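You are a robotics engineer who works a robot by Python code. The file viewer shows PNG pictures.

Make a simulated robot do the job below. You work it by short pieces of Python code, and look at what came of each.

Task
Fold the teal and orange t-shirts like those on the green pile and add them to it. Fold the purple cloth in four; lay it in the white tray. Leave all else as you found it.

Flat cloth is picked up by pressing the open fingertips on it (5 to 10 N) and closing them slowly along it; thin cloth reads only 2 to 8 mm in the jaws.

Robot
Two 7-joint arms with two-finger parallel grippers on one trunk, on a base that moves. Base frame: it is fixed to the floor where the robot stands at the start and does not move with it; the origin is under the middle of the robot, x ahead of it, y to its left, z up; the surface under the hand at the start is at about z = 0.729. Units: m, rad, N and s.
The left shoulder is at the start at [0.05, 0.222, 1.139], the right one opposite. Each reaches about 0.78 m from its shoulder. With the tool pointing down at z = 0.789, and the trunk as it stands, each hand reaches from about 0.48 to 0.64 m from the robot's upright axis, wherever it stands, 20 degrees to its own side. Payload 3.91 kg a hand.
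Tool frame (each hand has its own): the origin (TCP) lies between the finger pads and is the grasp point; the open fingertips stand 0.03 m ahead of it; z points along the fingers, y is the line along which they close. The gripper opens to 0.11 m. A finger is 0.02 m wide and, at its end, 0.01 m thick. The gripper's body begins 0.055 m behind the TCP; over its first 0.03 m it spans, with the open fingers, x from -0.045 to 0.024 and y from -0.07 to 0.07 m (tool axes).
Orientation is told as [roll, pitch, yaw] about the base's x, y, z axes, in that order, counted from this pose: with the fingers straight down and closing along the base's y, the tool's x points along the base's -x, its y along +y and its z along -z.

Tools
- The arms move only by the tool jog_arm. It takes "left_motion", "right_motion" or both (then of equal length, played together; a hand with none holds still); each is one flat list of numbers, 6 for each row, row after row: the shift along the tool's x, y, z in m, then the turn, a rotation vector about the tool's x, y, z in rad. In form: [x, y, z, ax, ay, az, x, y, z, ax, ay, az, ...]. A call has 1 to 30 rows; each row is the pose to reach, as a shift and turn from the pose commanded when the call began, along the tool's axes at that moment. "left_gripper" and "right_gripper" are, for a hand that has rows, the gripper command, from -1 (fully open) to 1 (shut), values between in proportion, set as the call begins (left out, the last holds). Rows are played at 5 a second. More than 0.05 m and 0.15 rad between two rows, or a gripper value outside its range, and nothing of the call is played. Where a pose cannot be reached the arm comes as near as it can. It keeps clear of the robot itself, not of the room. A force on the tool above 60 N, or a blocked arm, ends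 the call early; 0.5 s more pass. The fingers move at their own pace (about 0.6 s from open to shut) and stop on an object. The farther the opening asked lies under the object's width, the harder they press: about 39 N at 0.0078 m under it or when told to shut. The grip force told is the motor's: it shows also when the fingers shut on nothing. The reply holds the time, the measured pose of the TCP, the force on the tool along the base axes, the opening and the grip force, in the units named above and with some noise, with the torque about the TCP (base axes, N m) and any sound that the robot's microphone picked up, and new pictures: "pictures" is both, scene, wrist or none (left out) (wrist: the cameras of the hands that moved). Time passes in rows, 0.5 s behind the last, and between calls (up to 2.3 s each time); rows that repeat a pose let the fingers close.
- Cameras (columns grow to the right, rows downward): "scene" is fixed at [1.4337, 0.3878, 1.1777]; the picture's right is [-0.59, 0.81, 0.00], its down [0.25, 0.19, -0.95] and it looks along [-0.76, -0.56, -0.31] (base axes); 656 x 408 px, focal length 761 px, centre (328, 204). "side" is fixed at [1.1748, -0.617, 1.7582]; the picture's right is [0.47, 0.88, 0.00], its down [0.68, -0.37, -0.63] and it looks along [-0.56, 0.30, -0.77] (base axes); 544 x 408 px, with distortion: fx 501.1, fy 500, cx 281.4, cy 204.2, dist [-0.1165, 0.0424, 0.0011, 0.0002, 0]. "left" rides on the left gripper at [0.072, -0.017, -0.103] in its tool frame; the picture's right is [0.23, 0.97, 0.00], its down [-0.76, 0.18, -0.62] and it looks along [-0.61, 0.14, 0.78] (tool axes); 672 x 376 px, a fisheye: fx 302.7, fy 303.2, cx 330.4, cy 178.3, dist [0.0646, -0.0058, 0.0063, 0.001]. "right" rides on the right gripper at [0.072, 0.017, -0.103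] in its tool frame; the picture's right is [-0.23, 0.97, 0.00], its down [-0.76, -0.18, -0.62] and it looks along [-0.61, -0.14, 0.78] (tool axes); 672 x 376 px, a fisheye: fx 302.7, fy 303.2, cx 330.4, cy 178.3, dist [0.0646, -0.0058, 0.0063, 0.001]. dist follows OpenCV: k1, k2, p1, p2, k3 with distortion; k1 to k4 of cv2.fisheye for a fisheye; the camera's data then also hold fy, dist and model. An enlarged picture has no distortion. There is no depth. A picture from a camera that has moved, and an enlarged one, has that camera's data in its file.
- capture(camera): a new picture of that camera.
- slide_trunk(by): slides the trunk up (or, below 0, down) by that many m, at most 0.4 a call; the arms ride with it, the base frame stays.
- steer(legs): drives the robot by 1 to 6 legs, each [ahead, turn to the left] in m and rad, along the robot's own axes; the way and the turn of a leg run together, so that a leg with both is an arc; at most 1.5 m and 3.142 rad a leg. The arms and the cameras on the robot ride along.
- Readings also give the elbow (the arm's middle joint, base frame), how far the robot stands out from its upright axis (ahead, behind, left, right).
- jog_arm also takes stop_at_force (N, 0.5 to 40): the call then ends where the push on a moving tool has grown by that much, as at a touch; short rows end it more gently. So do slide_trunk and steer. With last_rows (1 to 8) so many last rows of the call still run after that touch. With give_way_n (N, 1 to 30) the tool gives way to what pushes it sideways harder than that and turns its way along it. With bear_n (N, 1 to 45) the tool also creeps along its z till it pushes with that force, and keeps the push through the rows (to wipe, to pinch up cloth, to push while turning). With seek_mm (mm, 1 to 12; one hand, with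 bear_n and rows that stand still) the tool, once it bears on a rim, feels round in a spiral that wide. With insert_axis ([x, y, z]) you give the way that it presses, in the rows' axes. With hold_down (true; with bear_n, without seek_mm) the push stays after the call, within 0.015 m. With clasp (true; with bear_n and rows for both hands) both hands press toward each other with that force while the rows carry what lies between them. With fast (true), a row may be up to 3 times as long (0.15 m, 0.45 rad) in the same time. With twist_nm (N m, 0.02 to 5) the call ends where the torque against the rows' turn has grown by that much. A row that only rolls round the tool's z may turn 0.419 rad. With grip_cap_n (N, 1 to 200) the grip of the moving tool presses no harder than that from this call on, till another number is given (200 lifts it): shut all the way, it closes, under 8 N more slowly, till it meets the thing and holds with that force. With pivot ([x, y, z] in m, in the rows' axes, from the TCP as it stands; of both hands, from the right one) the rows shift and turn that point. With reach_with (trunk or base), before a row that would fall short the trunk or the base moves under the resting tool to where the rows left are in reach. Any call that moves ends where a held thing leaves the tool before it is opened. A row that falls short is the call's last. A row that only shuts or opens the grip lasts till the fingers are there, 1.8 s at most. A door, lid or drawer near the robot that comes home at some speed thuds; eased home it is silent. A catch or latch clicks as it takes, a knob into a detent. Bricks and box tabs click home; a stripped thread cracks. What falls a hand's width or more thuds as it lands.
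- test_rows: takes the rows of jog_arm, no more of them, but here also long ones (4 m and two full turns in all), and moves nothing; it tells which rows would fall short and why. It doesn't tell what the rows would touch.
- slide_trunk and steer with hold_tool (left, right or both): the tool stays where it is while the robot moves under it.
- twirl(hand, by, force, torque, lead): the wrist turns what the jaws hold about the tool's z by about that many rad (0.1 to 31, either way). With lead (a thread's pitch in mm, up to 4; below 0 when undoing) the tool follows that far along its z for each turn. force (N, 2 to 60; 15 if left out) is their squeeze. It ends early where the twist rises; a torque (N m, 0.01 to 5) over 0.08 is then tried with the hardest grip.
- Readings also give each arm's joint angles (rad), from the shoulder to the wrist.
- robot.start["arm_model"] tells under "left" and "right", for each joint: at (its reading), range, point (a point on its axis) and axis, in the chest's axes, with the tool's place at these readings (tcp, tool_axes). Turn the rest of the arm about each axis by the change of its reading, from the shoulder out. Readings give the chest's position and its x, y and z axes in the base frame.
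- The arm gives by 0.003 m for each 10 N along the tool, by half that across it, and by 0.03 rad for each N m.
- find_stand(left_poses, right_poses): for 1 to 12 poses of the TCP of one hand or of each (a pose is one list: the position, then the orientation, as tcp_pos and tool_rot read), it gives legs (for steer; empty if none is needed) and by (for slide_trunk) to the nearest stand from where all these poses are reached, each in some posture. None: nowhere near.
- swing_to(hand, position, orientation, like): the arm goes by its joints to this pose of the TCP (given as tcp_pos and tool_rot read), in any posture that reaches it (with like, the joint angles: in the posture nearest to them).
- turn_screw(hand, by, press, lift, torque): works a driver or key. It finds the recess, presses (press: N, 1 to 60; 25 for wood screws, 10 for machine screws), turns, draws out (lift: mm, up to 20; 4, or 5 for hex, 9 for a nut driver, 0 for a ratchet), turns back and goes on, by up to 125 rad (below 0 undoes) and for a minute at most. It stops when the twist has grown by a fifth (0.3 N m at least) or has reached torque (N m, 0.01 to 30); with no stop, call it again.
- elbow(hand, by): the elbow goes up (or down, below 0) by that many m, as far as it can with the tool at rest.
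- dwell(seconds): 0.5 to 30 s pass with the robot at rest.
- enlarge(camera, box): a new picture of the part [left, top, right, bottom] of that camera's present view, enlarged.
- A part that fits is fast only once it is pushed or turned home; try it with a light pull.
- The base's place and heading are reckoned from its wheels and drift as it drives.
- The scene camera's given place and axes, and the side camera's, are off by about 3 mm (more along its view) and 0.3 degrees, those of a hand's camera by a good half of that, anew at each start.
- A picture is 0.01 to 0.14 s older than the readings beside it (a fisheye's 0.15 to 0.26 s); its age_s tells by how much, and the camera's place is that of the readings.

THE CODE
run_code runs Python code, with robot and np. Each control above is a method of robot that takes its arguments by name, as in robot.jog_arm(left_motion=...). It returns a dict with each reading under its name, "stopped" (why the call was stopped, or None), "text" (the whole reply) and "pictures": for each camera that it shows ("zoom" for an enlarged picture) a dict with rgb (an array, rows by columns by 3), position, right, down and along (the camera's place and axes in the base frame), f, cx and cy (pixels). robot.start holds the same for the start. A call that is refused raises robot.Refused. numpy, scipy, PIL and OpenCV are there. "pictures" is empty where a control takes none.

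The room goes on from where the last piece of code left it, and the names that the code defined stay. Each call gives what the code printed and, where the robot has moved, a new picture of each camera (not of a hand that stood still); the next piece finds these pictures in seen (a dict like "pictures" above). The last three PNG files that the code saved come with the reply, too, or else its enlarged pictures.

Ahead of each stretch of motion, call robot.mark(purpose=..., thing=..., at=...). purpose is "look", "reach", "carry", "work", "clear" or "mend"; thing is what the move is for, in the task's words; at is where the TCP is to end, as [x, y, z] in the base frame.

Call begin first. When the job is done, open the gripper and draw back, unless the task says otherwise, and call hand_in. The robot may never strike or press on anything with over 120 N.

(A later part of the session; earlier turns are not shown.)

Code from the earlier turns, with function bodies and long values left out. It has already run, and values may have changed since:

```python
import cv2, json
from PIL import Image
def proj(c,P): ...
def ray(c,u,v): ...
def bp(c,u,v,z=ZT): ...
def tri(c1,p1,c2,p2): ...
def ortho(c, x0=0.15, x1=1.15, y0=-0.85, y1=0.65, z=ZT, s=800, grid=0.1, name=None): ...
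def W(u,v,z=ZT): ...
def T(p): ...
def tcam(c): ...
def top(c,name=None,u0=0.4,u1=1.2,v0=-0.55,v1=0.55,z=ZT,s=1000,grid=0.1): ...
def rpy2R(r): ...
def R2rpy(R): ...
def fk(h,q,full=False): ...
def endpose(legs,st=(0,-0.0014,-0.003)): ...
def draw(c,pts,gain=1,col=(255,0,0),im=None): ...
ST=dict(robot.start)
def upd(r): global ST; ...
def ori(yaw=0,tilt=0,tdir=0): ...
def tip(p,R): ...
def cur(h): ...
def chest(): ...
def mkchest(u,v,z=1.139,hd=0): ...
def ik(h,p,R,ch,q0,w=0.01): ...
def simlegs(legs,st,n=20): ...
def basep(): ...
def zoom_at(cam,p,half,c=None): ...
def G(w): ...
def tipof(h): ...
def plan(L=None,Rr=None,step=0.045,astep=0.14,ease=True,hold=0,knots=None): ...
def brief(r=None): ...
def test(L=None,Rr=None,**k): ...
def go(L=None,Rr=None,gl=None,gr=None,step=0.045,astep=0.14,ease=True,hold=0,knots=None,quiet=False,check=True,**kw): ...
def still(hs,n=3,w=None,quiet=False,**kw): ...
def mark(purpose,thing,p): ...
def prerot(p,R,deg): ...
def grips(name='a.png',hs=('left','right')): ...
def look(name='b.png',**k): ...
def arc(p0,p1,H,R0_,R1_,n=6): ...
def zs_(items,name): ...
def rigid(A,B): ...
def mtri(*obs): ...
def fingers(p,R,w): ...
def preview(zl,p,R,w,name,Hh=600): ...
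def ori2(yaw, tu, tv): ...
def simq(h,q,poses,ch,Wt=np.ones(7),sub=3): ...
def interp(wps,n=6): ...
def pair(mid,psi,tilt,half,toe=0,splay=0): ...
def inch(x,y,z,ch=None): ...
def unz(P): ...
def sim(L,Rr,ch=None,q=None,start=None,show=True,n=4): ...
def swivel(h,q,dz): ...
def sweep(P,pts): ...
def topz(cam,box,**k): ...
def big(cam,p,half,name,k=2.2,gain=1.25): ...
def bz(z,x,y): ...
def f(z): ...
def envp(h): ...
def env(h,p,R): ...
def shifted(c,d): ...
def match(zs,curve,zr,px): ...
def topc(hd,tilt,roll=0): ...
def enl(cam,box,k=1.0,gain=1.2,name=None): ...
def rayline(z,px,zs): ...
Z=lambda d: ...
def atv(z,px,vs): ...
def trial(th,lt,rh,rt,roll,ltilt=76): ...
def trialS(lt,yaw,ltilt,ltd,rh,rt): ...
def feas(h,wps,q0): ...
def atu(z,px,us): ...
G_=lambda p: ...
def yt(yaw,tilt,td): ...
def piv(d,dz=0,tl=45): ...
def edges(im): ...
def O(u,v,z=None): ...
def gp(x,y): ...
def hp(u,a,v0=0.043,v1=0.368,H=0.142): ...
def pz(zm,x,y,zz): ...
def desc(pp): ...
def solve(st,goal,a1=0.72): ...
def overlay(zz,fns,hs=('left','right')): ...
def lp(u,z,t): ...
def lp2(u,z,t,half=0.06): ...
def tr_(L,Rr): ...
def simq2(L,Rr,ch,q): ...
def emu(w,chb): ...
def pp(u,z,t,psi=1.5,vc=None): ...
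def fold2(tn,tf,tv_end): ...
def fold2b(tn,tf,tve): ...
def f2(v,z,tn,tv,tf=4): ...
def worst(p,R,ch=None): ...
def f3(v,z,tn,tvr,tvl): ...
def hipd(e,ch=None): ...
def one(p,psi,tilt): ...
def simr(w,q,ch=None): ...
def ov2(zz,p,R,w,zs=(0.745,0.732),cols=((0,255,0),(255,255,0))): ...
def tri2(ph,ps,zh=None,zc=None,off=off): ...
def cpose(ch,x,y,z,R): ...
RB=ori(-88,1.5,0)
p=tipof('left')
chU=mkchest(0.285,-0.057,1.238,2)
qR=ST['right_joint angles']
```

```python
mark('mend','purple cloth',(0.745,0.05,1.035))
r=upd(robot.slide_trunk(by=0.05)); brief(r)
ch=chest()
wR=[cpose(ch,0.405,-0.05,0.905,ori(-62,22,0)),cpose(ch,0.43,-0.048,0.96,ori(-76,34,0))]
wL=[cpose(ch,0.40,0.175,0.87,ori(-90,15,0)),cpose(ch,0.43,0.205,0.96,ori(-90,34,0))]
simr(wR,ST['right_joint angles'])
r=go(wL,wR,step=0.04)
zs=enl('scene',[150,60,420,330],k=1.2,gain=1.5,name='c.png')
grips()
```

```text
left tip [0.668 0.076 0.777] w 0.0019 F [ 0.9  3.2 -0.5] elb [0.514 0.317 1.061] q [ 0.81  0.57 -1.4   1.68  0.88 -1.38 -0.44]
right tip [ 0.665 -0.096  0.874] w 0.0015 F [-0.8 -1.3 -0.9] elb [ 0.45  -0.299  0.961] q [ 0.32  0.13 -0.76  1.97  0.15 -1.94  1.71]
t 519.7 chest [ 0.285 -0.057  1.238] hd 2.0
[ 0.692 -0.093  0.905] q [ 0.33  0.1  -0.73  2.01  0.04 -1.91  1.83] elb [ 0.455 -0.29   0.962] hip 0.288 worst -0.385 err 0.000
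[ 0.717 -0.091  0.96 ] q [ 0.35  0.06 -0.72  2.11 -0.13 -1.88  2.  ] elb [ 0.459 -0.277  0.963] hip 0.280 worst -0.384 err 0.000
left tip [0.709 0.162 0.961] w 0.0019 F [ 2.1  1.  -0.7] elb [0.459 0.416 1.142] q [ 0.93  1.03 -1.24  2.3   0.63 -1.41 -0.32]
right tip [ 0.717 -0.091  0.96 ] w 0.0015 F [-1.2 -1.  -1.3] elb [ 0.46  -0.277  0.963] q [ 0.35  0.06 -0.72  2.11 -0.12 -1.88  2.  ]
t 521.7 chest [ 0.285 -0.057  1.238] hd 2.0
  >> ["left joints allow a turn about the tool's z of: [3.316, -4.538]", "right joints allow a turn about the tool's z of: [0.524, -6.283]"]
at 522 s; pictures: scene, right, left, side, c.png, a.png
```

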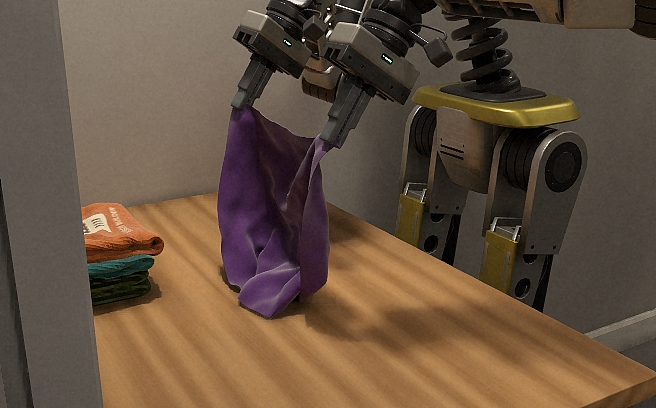

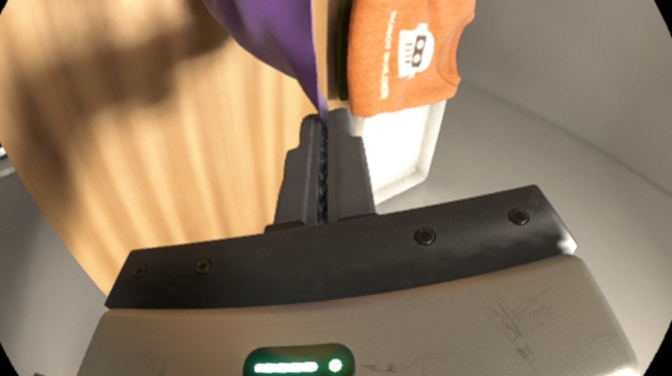

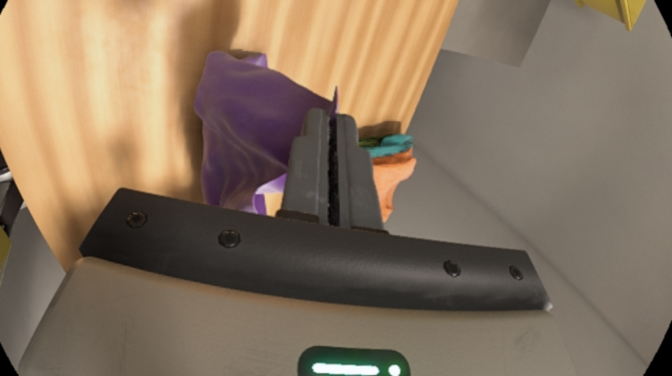

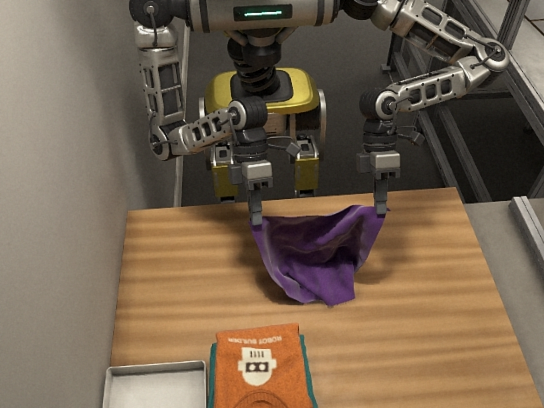

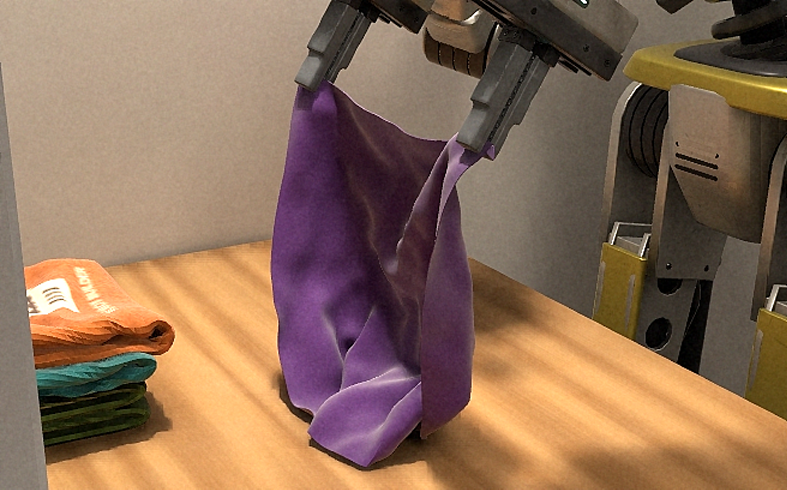

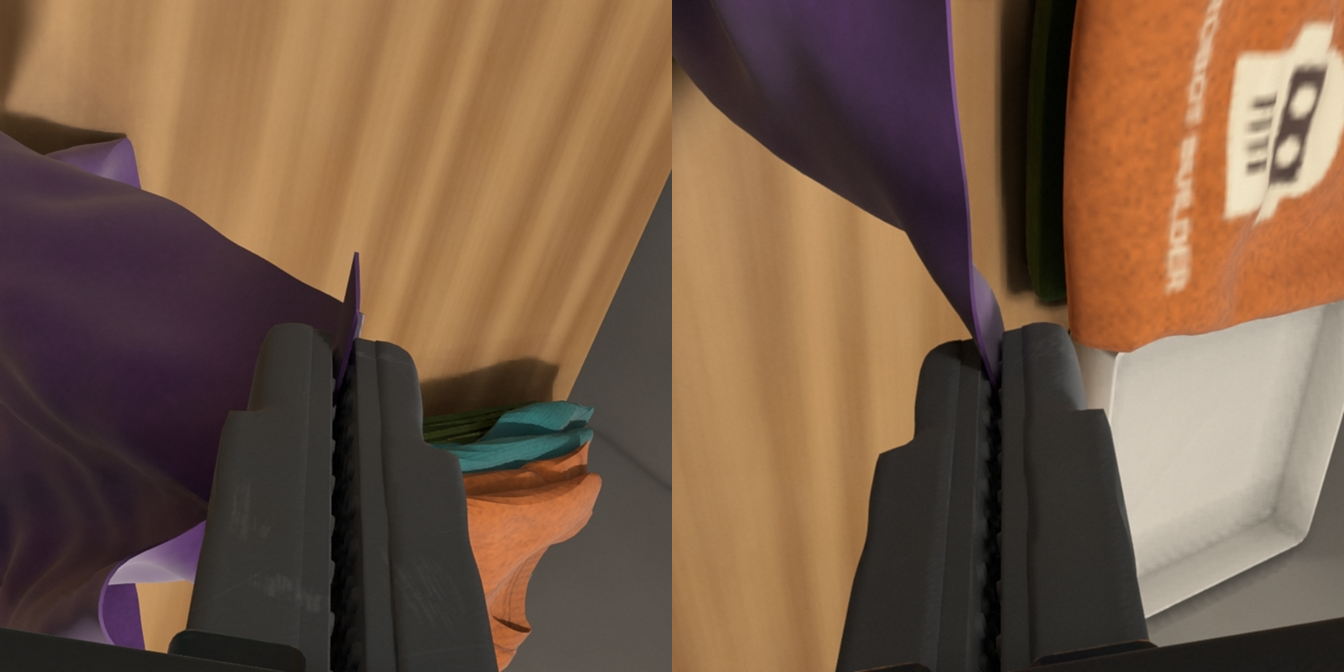

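```python
ch=chest()
wR=[cpose(ch,0.465,-0.048,1.065,ori(-88,47,0))]
wL=[cpose(ch,0.465,0.225,1.065,ori2(-90,47,0))]
simr(wR,ST['right_joint angles']); sim(wL,None)
r=go(wL,wR,step=0.035)
zs=enl('scene',[120,0,420,330],k=1.4,gain=1.5,name='c.png')
zp=enl('side',[220,150,440,340],k=1.4,gain=1.3,name='b.png')
grips()
```

```text
[ 0.752 -0.09   1.065] q [ 0.51 -0.04 -0.67  2.17 -0.24 -1.94  2.09] elb [ 0.501 -0.247  0.987] hip 0.287 worst -0.382 err 0.000
left elbow v 0.421..0.432 zmin 1.151 err 0.0000 0.000 end q [ 1.07  1.13 -1.12  2.38  0.66 -1.4  -0.37] elb [0.45  0.432 1.176]
left tip [0.742 0.183 1.065] w 0.0019 F [-0.3  0.9  0.3] elb [0.449 0.432 1.175] q [ 1.06  1.12 -1.11  2.38  0.65 -1.41 -0.37]
right tip [ 0.752 -0.09   1.065] w 0.0015 F [-1.5 -1.7 -2.8] elb [ 0.5   -0.246  0.987] q [ 0.51 -0.04 -0.67  2.17 -0.24 -1.94  2.09]
t 523.9 chest [ 0.285 -0.057  1.238] hd 2.0
  >> ["left joints allow a turn about the tool's z of: [2.793, -4.712]", "right joints allow a turn about the tool's z of: [0.349, -6.283]"]
at 525 s; pictures: scene, right, left, side, c.png, b.png, a.png
```

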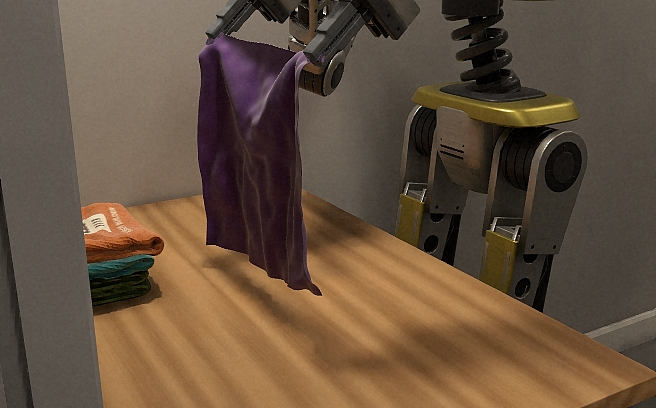

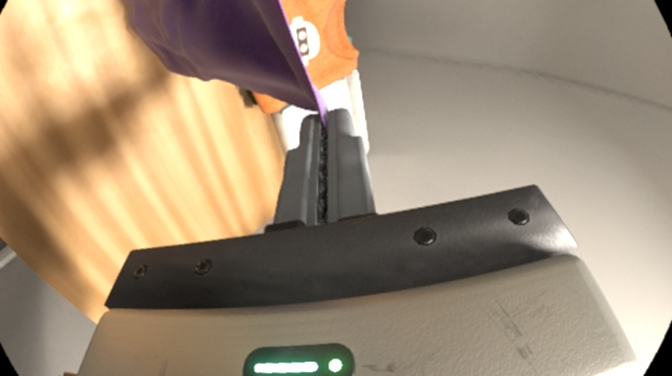

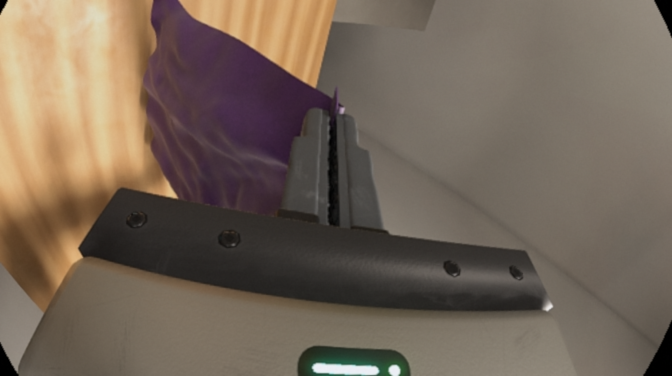

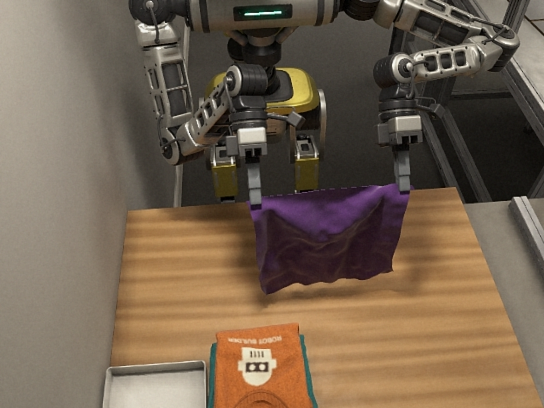

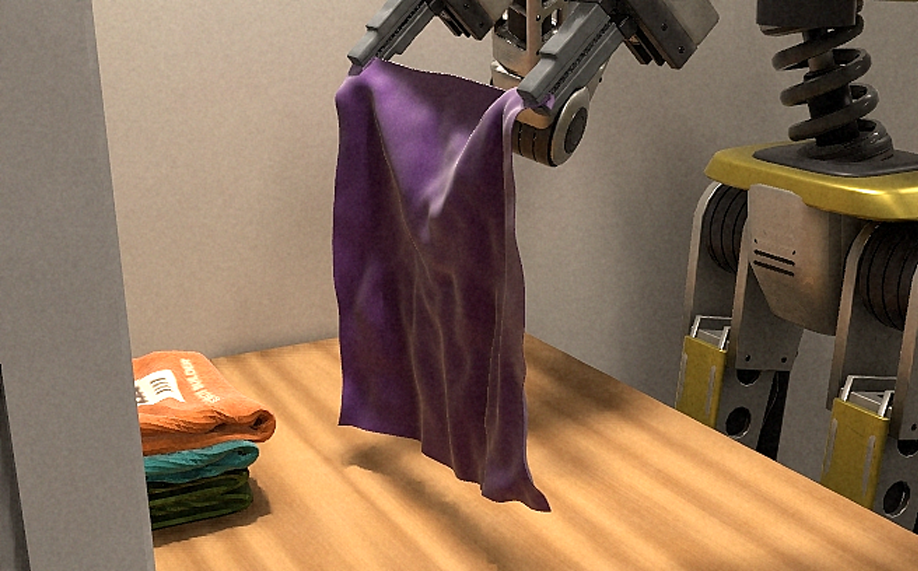

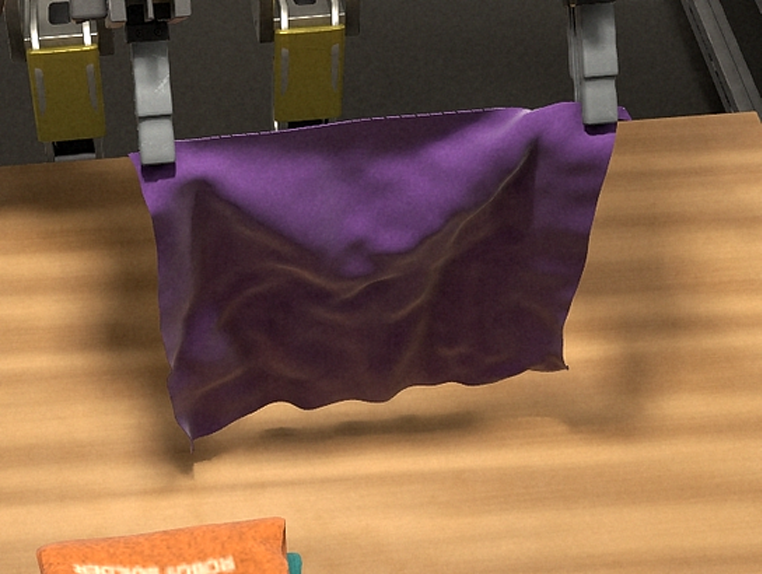

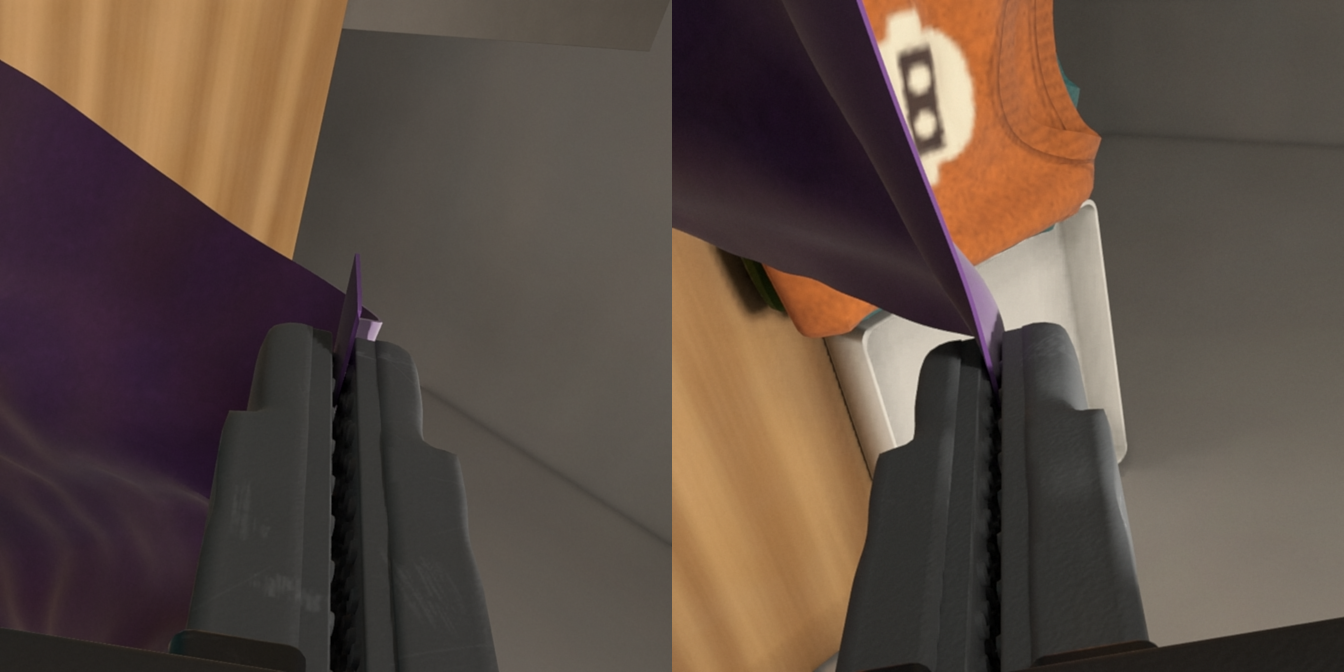

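```python
print([l for l in r['text'].split('\n') if l.startswith(('stands','robot x','trunk'))])
c=robot.capture(camera='side')['pictures']['side']
z1=enl('side',[330,0,544,260],k=1.6,gain=1.8,name='b.png')
P=simlegs([[-0.135,0.30]],(0.285,-0.057,np.radians(2)))
sweep(P,{'elbL':T(ST['left_elbow']),'elbR':T(ST['right_elbow']),'tipL':tipof('left')})
im=c['rgb'].copy()
for v in (0.45,0.55,0.65):
    for z in (0.0,):
        px=np.array([np.ravel(proj(c,W(u,v,z)))[:2] for u in np.linspace(-0.4,0.6,11)])
        cv2.polylines(im,[px.astype(np.int32)],False,(0,255,0),1)
for u in (-0.3,0,0.3):
    px=np.array([np.ravel(proj(c,W(u,v,0)))[:2] for v in np.linspace(-0.45,0.9,11)])
    cv2.polylines(im,[px.astype(np.int32)],False,(255,255,0),1)
Image.fromarray(cv2.resize(np.clip(im*1.5,0,255).astype(np.uint8),None,fx=2,fy=2)).save('a.png')
```

```text
['trunk travel left (down, up): [-0.48, 0.003]', 'robot x, y, heading: [0.239, -0.1635, -0.362]', 'stands out: [0.47, 0.29, 0.55, 0.29]']
elbL vmax 0.444 at u 0.31; vmin 0.432 at u 0.45 z 1.18
elbR vmax -0.199 at u 0.41; vmin -0.246 at u 0.50 z 0.99
tipL vmax 0.283 at u 0.52; vmin 0.184 at u 0.74 z 1.06
at 525 s; pictures: b.png, a.png
```

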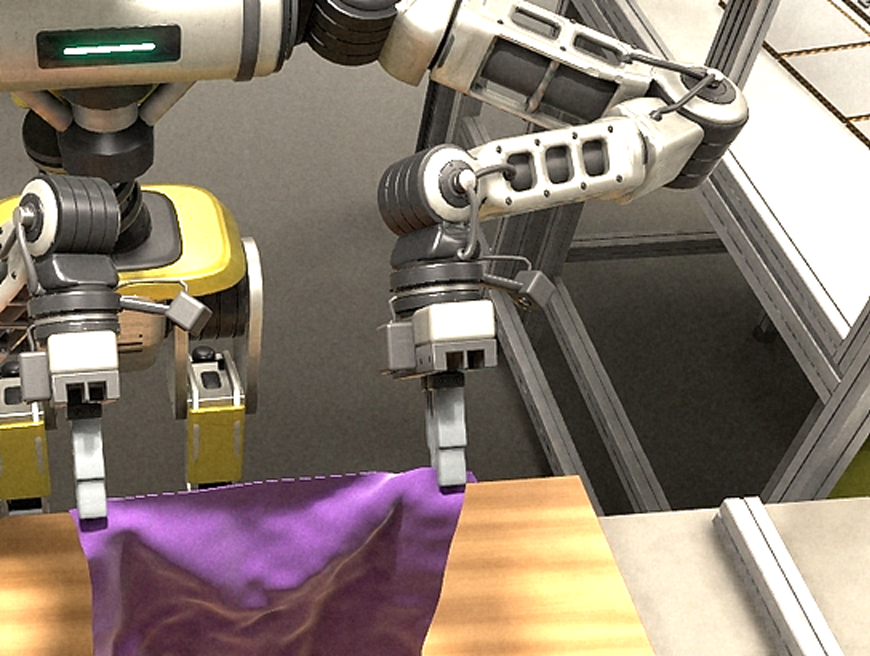

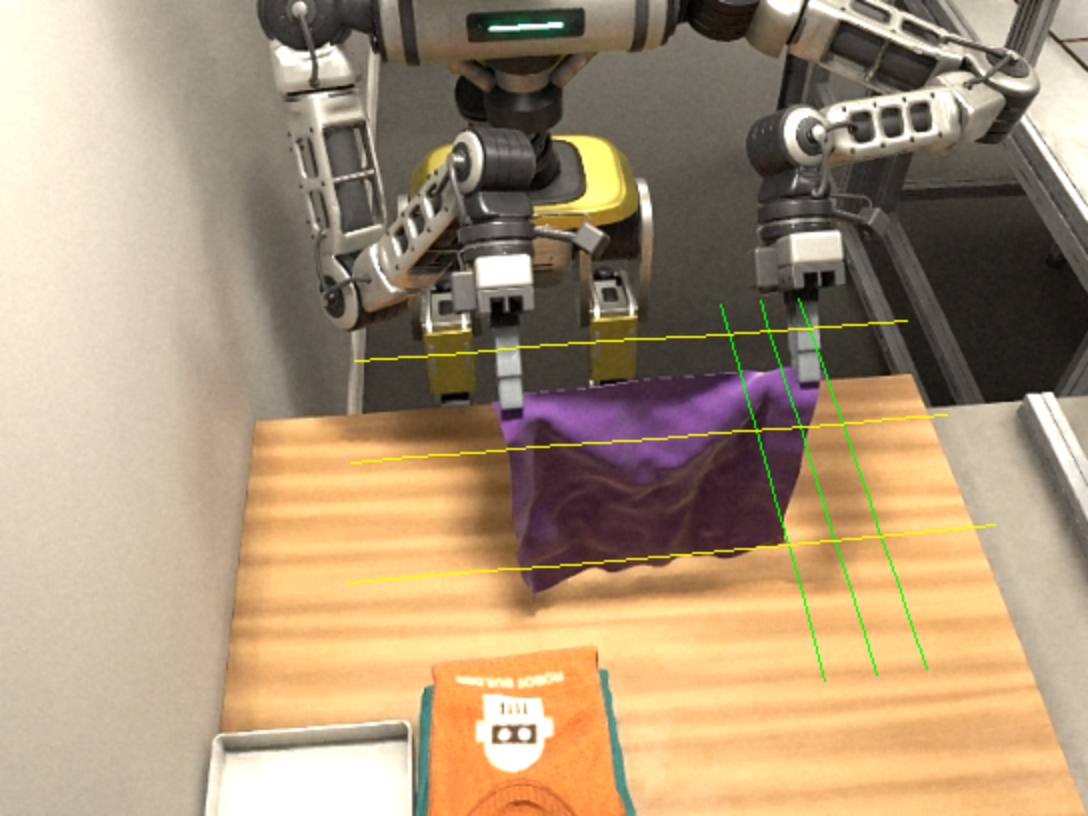

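```python
mark('mend','purple cloth',(0.56,0.15,1.065))
r=upd(robot.steer(legs=[[-0.135,0.30]])); brief(r); print(r['stopped'])
zs=enl('scene',[250,0,620,380],k=1.4,gain=1.5,name='c.png')
```

```text
left tip [0.519 0.283 1.065] w 0.0019 F [-1.4  0.6 -1.3] elb [0.166 0.433 1.175] q [ 1.05  1.13 -1.11  2.39  0.65 -1.4  -0.36]
right tip [0.61  0.025 1.065] w 0.0015 F [-1.2 -1.6 -1.7] elb [ 0.417 -0.198  0.987] q [ 0.51 -0.04 -0.67  2.17 -0.24 -1.94  2.09]
t 526.8 chest [ 0.155 -0.082  1.238] hd 19.0
None
at 527 s; pictures: scene, right, left, side, c.png
```

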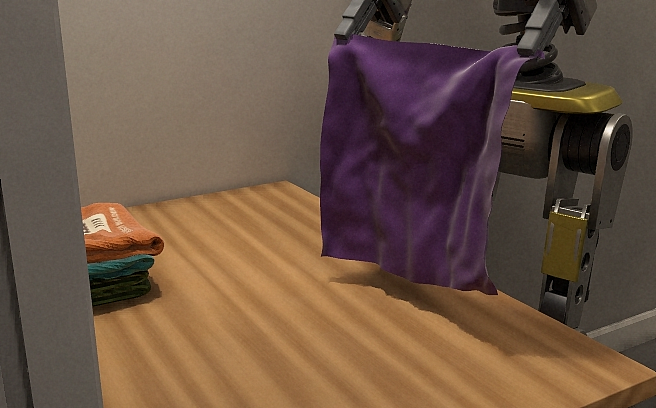

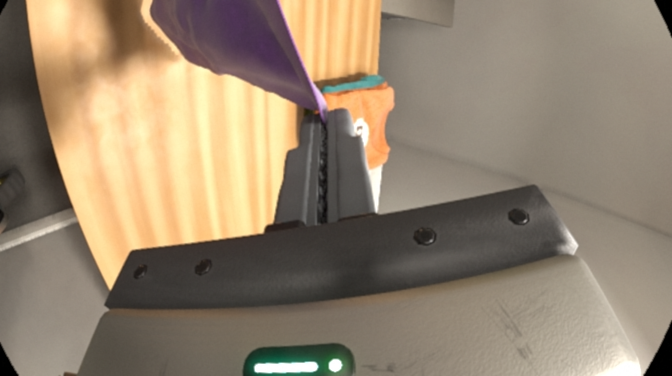

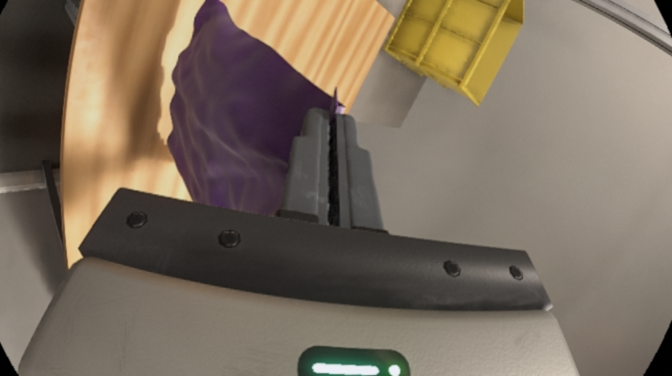

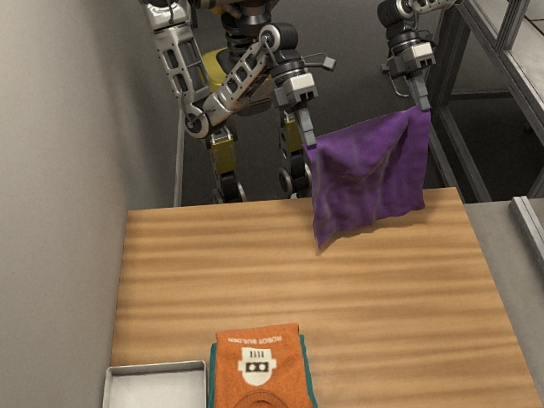

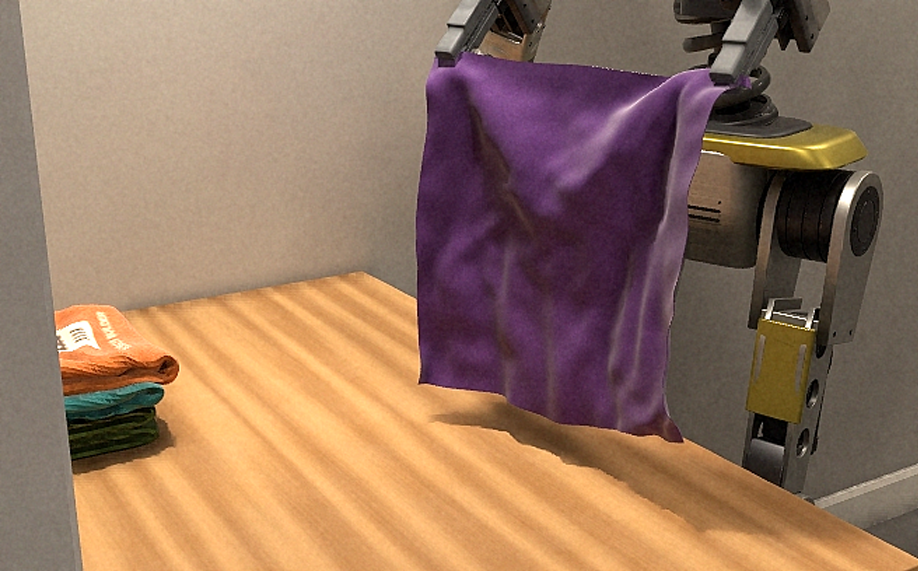

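```python
zp=enl('side',[290,90,450,260],k=2.0,gain=1.3,name='b.png')
zs=enl('scene',[300,20,560,310],k=2.0,gain=1.5,name='c.png')
```

```text
at 530 s; pictures: b.png, c.png
```

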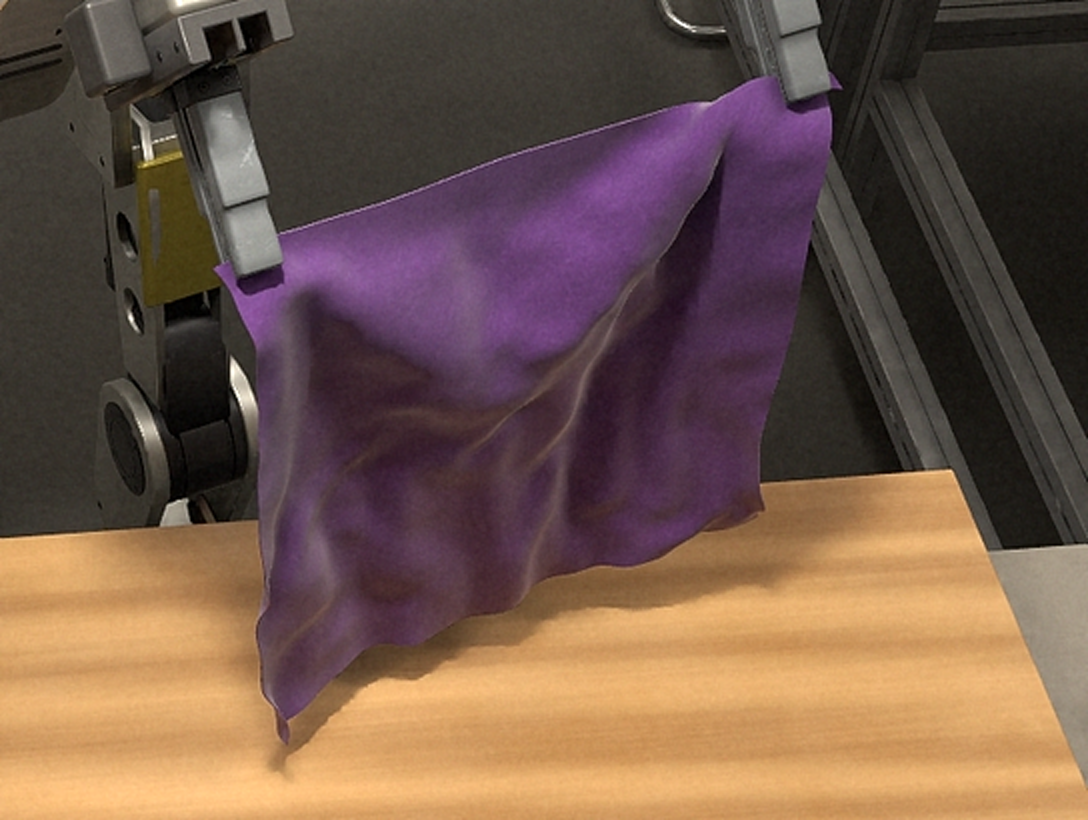

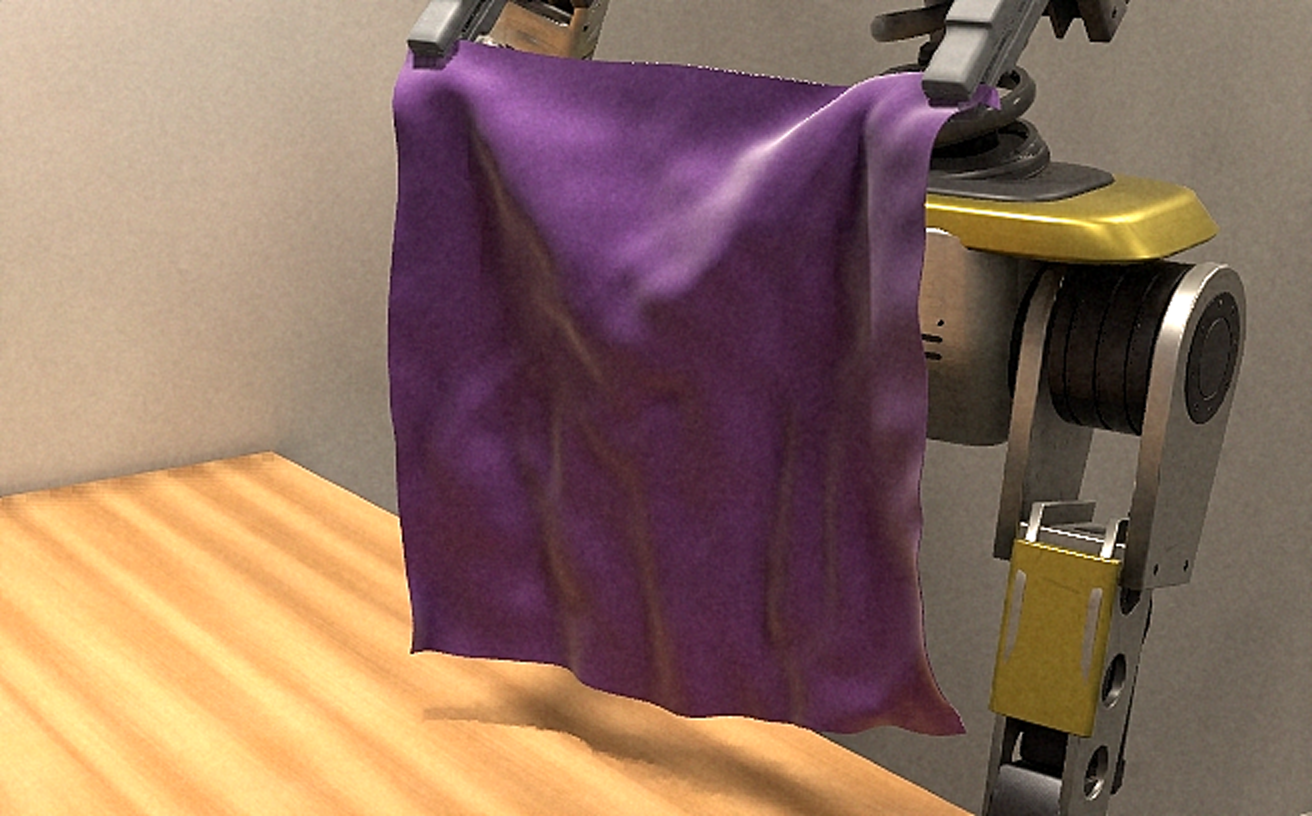

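```python
def toch(p,ch=None):
    cp,cR=ch or chest(); l=cR.T@(np.array(p)-cp); return np.array([l[0],l[1],p[2]]).round(3)
for nm,a,b in [('BR',(287,743),(412,653)),('BL',(764,511),(966,734)),('tipR',(259,270),(425,48)),('tipL',(809,97),(946,92)),('cornL',(842,89),(1001,108)),('mid',(528,592),(790,722))]:
    P,e=mtri(bz(zp,*a),bz(zs,*b)); print(nm,P,e,toch(P))
print(toch(tipof('left')),toch(tipof('right')))
ch=chest(); HP=0.141
SF=[(0.438,1.05,46),(0.455,1.03,43),(0.487,0.995,38),(0.558,0.928,31),(0.63,0.862,27),(0.657,0.84,25),(0.622,0.834,27),(0.567,0.83,32),(0.517,0.80,38),(0.485,0.768,42),(0.459,0.744,45)]
q2=simr([cpose(ch,x,-HP,z,ori(-90,t,0)) for x,z,t in SF],ST['right_joint angles'])
sim([cpose(ch,x,HP,z,ori(-90,t,0)) for x,z,t in SF[:6]],None);
```

```text
BR [0.642 0.038 0.765] [0.0053, 0.0053] [ 0.499 -0.046  0.765]
BL [0.534 0.312 0.796] [0.0096, 0.0096] [0.488 0.247 0.796]
tipR [0.616 0.013 1.069] [0.0007, 0.0007] [ 0.466 -0.062  1.068]
tipL [0.529 0.273 1.069] [0.0016, 0.0016] [0.47  0.212 1.069]
cornL [0.519 0.293 1.063] [0.0021, 0.0021] [0.467 0.234 1.063]
mid [0.533 0.191 0.751] [0.0172, 0.0172] [0.446 0.134 0.751]
[0.464 0.225 1.065] [ 0.465 -0.048  1.065]
[ 0.615 -0.071  1.05 ] q [ 0.34  0.15 -0.44  2.41 -0.07 -1.93  2.01] elb [ 0.396 -0.272  0.965] hip 0.307 worst -0.402 err 0.000
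[ 0.631 -0.066  1.03 ] q [ 0.34  0.15 -0.42  2.32 -0.04 -1.89  2.  ] elb [ 0.397 -0.271  0.966] hip 0.307 worst -0.399 err 0.000
[ 0.661 -0.055  0.995] q [ 0.37  0.13 -0.39  2.13  0.01 -1.81  1.98] elb [ 0.405 -0.265  0.969] hip 0.309 worst -0.388 err 0.000
[ 0.728 -0.032  0.928] q [ 0.5   0.09 -0.36  1.68  0.07 -1.61  1.94] elb [ 0.432 -0.243  0.986] hip 0.320 worst -0.347 err 0.000
[ 0.796 -0.008  0.862] q [ 0.7   0.03 -0.35  1.11  0.1  -1.31  1.88] elb [ 0.47  -0.208  1.022] hip 0.339 worst -0.278 err 0.000
[0.822 0.001 0.84 ] q [ 0.84 -0.02 -0.34  0.78  0.12 -1.17  1.85] elb [ 0.492 -0.186  1.053] hip 0.352 worst -0.234 err 0.000
[ 0.789 -0.011  0.834] q [ 0.65  0.03 -0.36  1.09  0.09 -1.25  1.89] elb [ 0.461 -0.212  1.013] hip 0.332 worst -0.277 err 0.000
[ 0.737 -0.029  0.83 ] q [ 0.4   0.09 -0.38  1.45  0.03 -1.27  1.96] elb [ 0.408 -0.25   0.972] hip 0.304 worst -0.329 err 0.000
[ 0.69  -0.045  0.8  ] q [ 0.17  0.14 -0.41  1.62 -0.09 -1.12  2.04] elb [ 0.35  -0.285  0.949] hip 0.281 worst -0.359 err 0.000
[ 0.659 -0.056  0.768] q [ 0.02  0.16 -0.43  1.64 -0.21 -0.94  2.12] elb [ 0.311 -0.303  0.943] hip 0.270 worst -0.371 err 0.000
[ 0.635 -0.064  0.744] q [-0.08  0.15 -0.43  1.63 -0.32 -0.8   2.19] elb [ 0.281 -0.313  0.942] hip 0.263 worst -0.378 err 0.000
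left elbow v 0.274..0.428 zmin 1.103 err 0.0000 0.000 end q [ 1.09  0.22 -1.26  0.78  0.84 -1.   -0.94] elb [0.363 0.274 1.106]
at 530 s; pictures: none, as the robot has not moved
```

```python
mark('work','purple cloth',inch(0.459,0,0.744))
def cp2(x,z,t,yc=0.0,hp=None,tr=None,ch=None):
    ch=ch or chest(); hp=hp or HP
    return cpose(ch,x,yc+hp,z,ori(-90,t,0)),cpose(ch,x,yc-hp,z,ori(-90,t if tr is None else tr,0))
a=[cp2(0.447,1.062,47,yc=0.04,hp=0.139),cp2(0.432,1.055,47,yc=0.0)]
simr([x[1] for x in a],ST['right_joint angles']); sim([x[0] for x in a],None)
r=go([x[0] for x in a],[x[1] for x in a],step=0.018)
zp=enl('side',[270,90,430,260],k=1.5,gain=1.3,name='b.png')
zs=enl('scene',[280,20,540,310],k=1.5,gain=1.5,name='c.png')
```

```text
[ 0.61  -0.028  1.062] q [ 0.42  0.06 -0.57  2.33 -0.18 -1.96  2.05] elb [ 0.408 -0.236  0.974] hip 0.296 worst -0.351 err 0.000
[ 0.609 -0.073  1.055] q [ 0.33  0.16 -0.45  2.44 -0.09 -1.94  2.01] elb [ 0.395 -0.273  0.965] hip 0.307 worst -0.402 err 0.000
left elbow v 0.397..0.431 zmin 1.138 err 0.0000 0.000 end q [ 1.07  0.79 -1.22  2.44  0.5  -1.73 -0.19] elb [0.251 0.397 1.138]
left tip [0.516 0.193 1.054] w 0.0019 F [-0.4  1.2  0.8] elb [0.251 0.397 1.136] q [ 1.07  0.79 -1.22  2.44  0.49 -1.74 -0.2 ]
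right tip [ 0.609 -0.073  1.054] w 0.0015 F [-1.  -0.9 -0.8] elb [ 0.395 -0.273  0.965] q [ 0.33  0.15 -0.46  2.44 -0.09 -1.94  2.  ]
t 531.6 chest [ 0.155 -0.082  1.238] hd 19.0
  >> ["left joints allow a turn about the tool's z of: [3.665, -3.84]", "right joints allow a turn about the tool's z of: [0.698, -6.283]"]
at 532 s; pictures: scene, right, left, side, b.png, c.png
```

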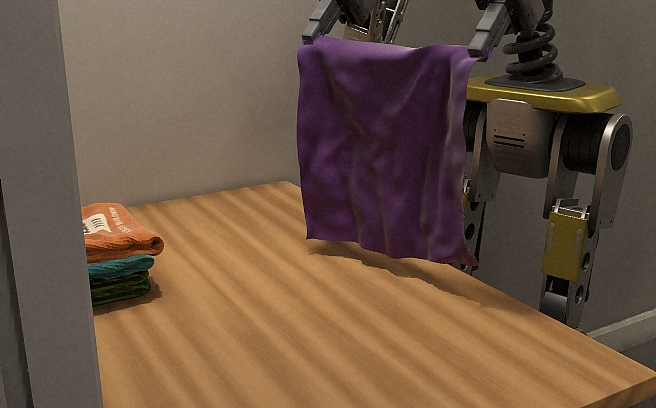

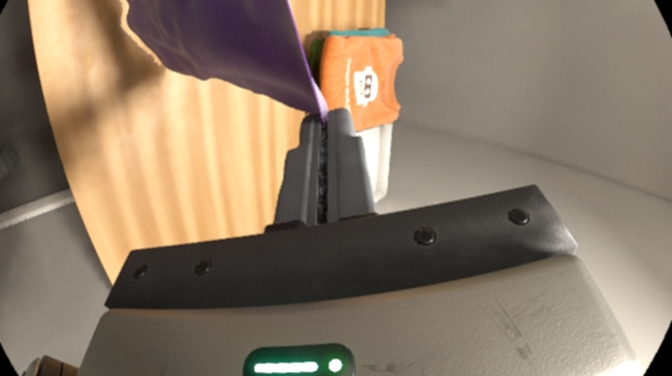

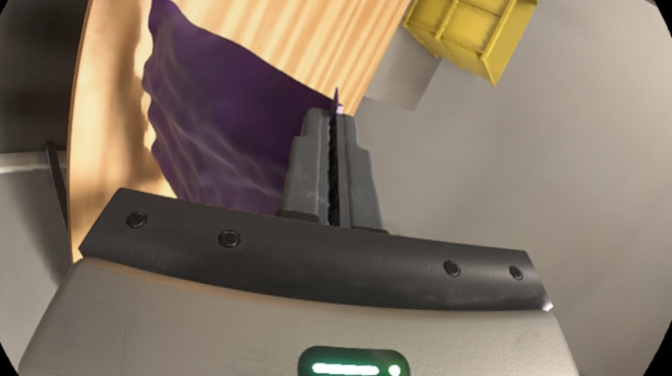

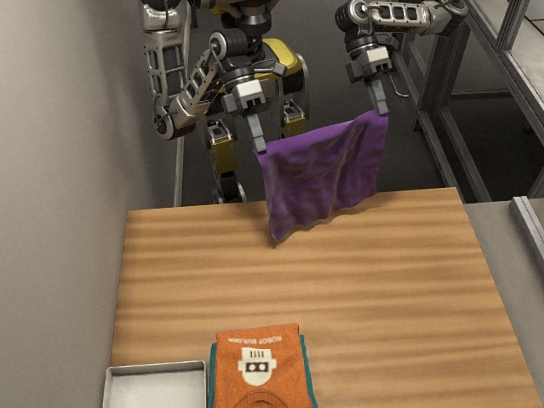

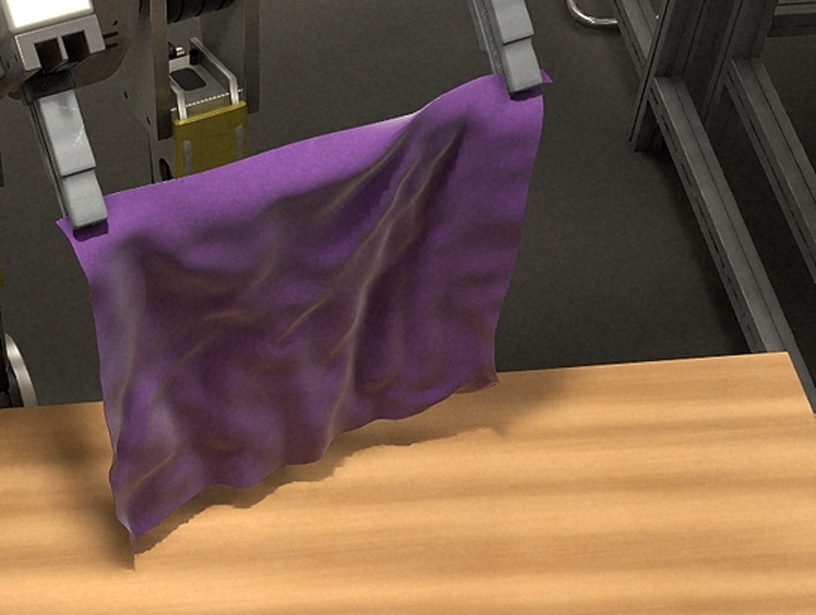

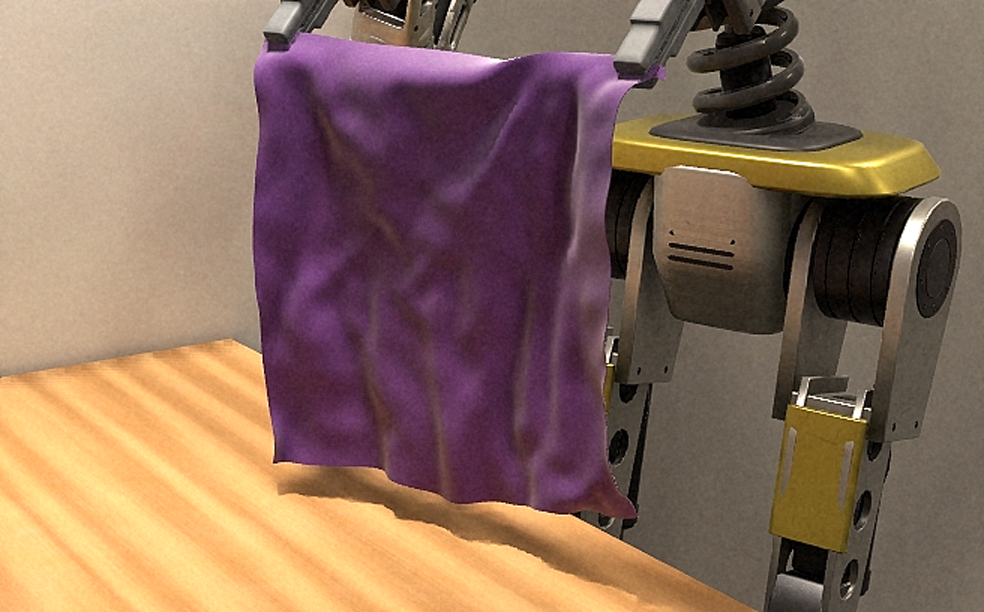

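```python
a=[cp2(0.445,1.04,45),cp2(0.468,1.024,42),cp2(0.50,0.994,38),cp2(0.565,0.928,31)]
simr([x[1] for x in a],ST['right_joint angles'])
r=go([x[0] for x in a],[x[1] for x in a],step=0.018)
zp=enl('side',[260,140,430,280],k=1.5,gain=1.3,name='b.png')
zs=enl('scene',[230,100,540,340],k=1.5,gain=1.5,name='c.png')
```

```text
[ 0.621 -0.069  1.04 ] q [ 0.33  0.15 -0.43  2.37 -0.06 -1.9   2.  ] elb [ 0.394 -0.273  0.964] hip 0.306 worst -0.401 err 0.000
[ 0.643 -0.061  1.024] q [ 0.36  0.14 -0.4   2.26 -0.02 -1.86  1.99] elb [ 0.402 -0.266  0.968] hip 0.308 worst -0.396 err 0.000
[ 0.673 -0.051  0.994] q [ 0.4   0.12 -0.38  2.07  0.02 -1.79  1.97] elb [ 0.41  -0.26   0.972] hip 0.311 worst -0.384 err 0.000
[ 0.735 -0.029  0.928] q [ 0.52  0.09 -0.35  1.65  0.07 -1.59  1.93] elb [ 0.435 -0.239  0.989] hip 0.322 worst -0.343 err 0.000
left tip [0.642 0.237 0.928] w 0.0019 F [-0.7  2.   0. ] elb [0.292 0.359 1.111] q [ 1.03  0.58 -1.23  1.65  0.68 -1.32 -0.55]
right tip [ 0.734 -0.029  0.929] w 0.0015 F [-1.8 -1.8 -0.7] elb [ 0.433 -0.237  0.988] q [ 0.51  0.08 -0.34  1.65  0.07 -1.59  1.92]
t 535.6 chest [ 0.155 -0.082  1.238] hd 19.0
  >> ["left joints allow a turn about the tool's z of: [3.142, -4.538]", "right joints allow a turn about the tool's z of: [1.222, -6.283]"]
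at 536 s; pictures: scene, right, left, side, b.png, c.png
```

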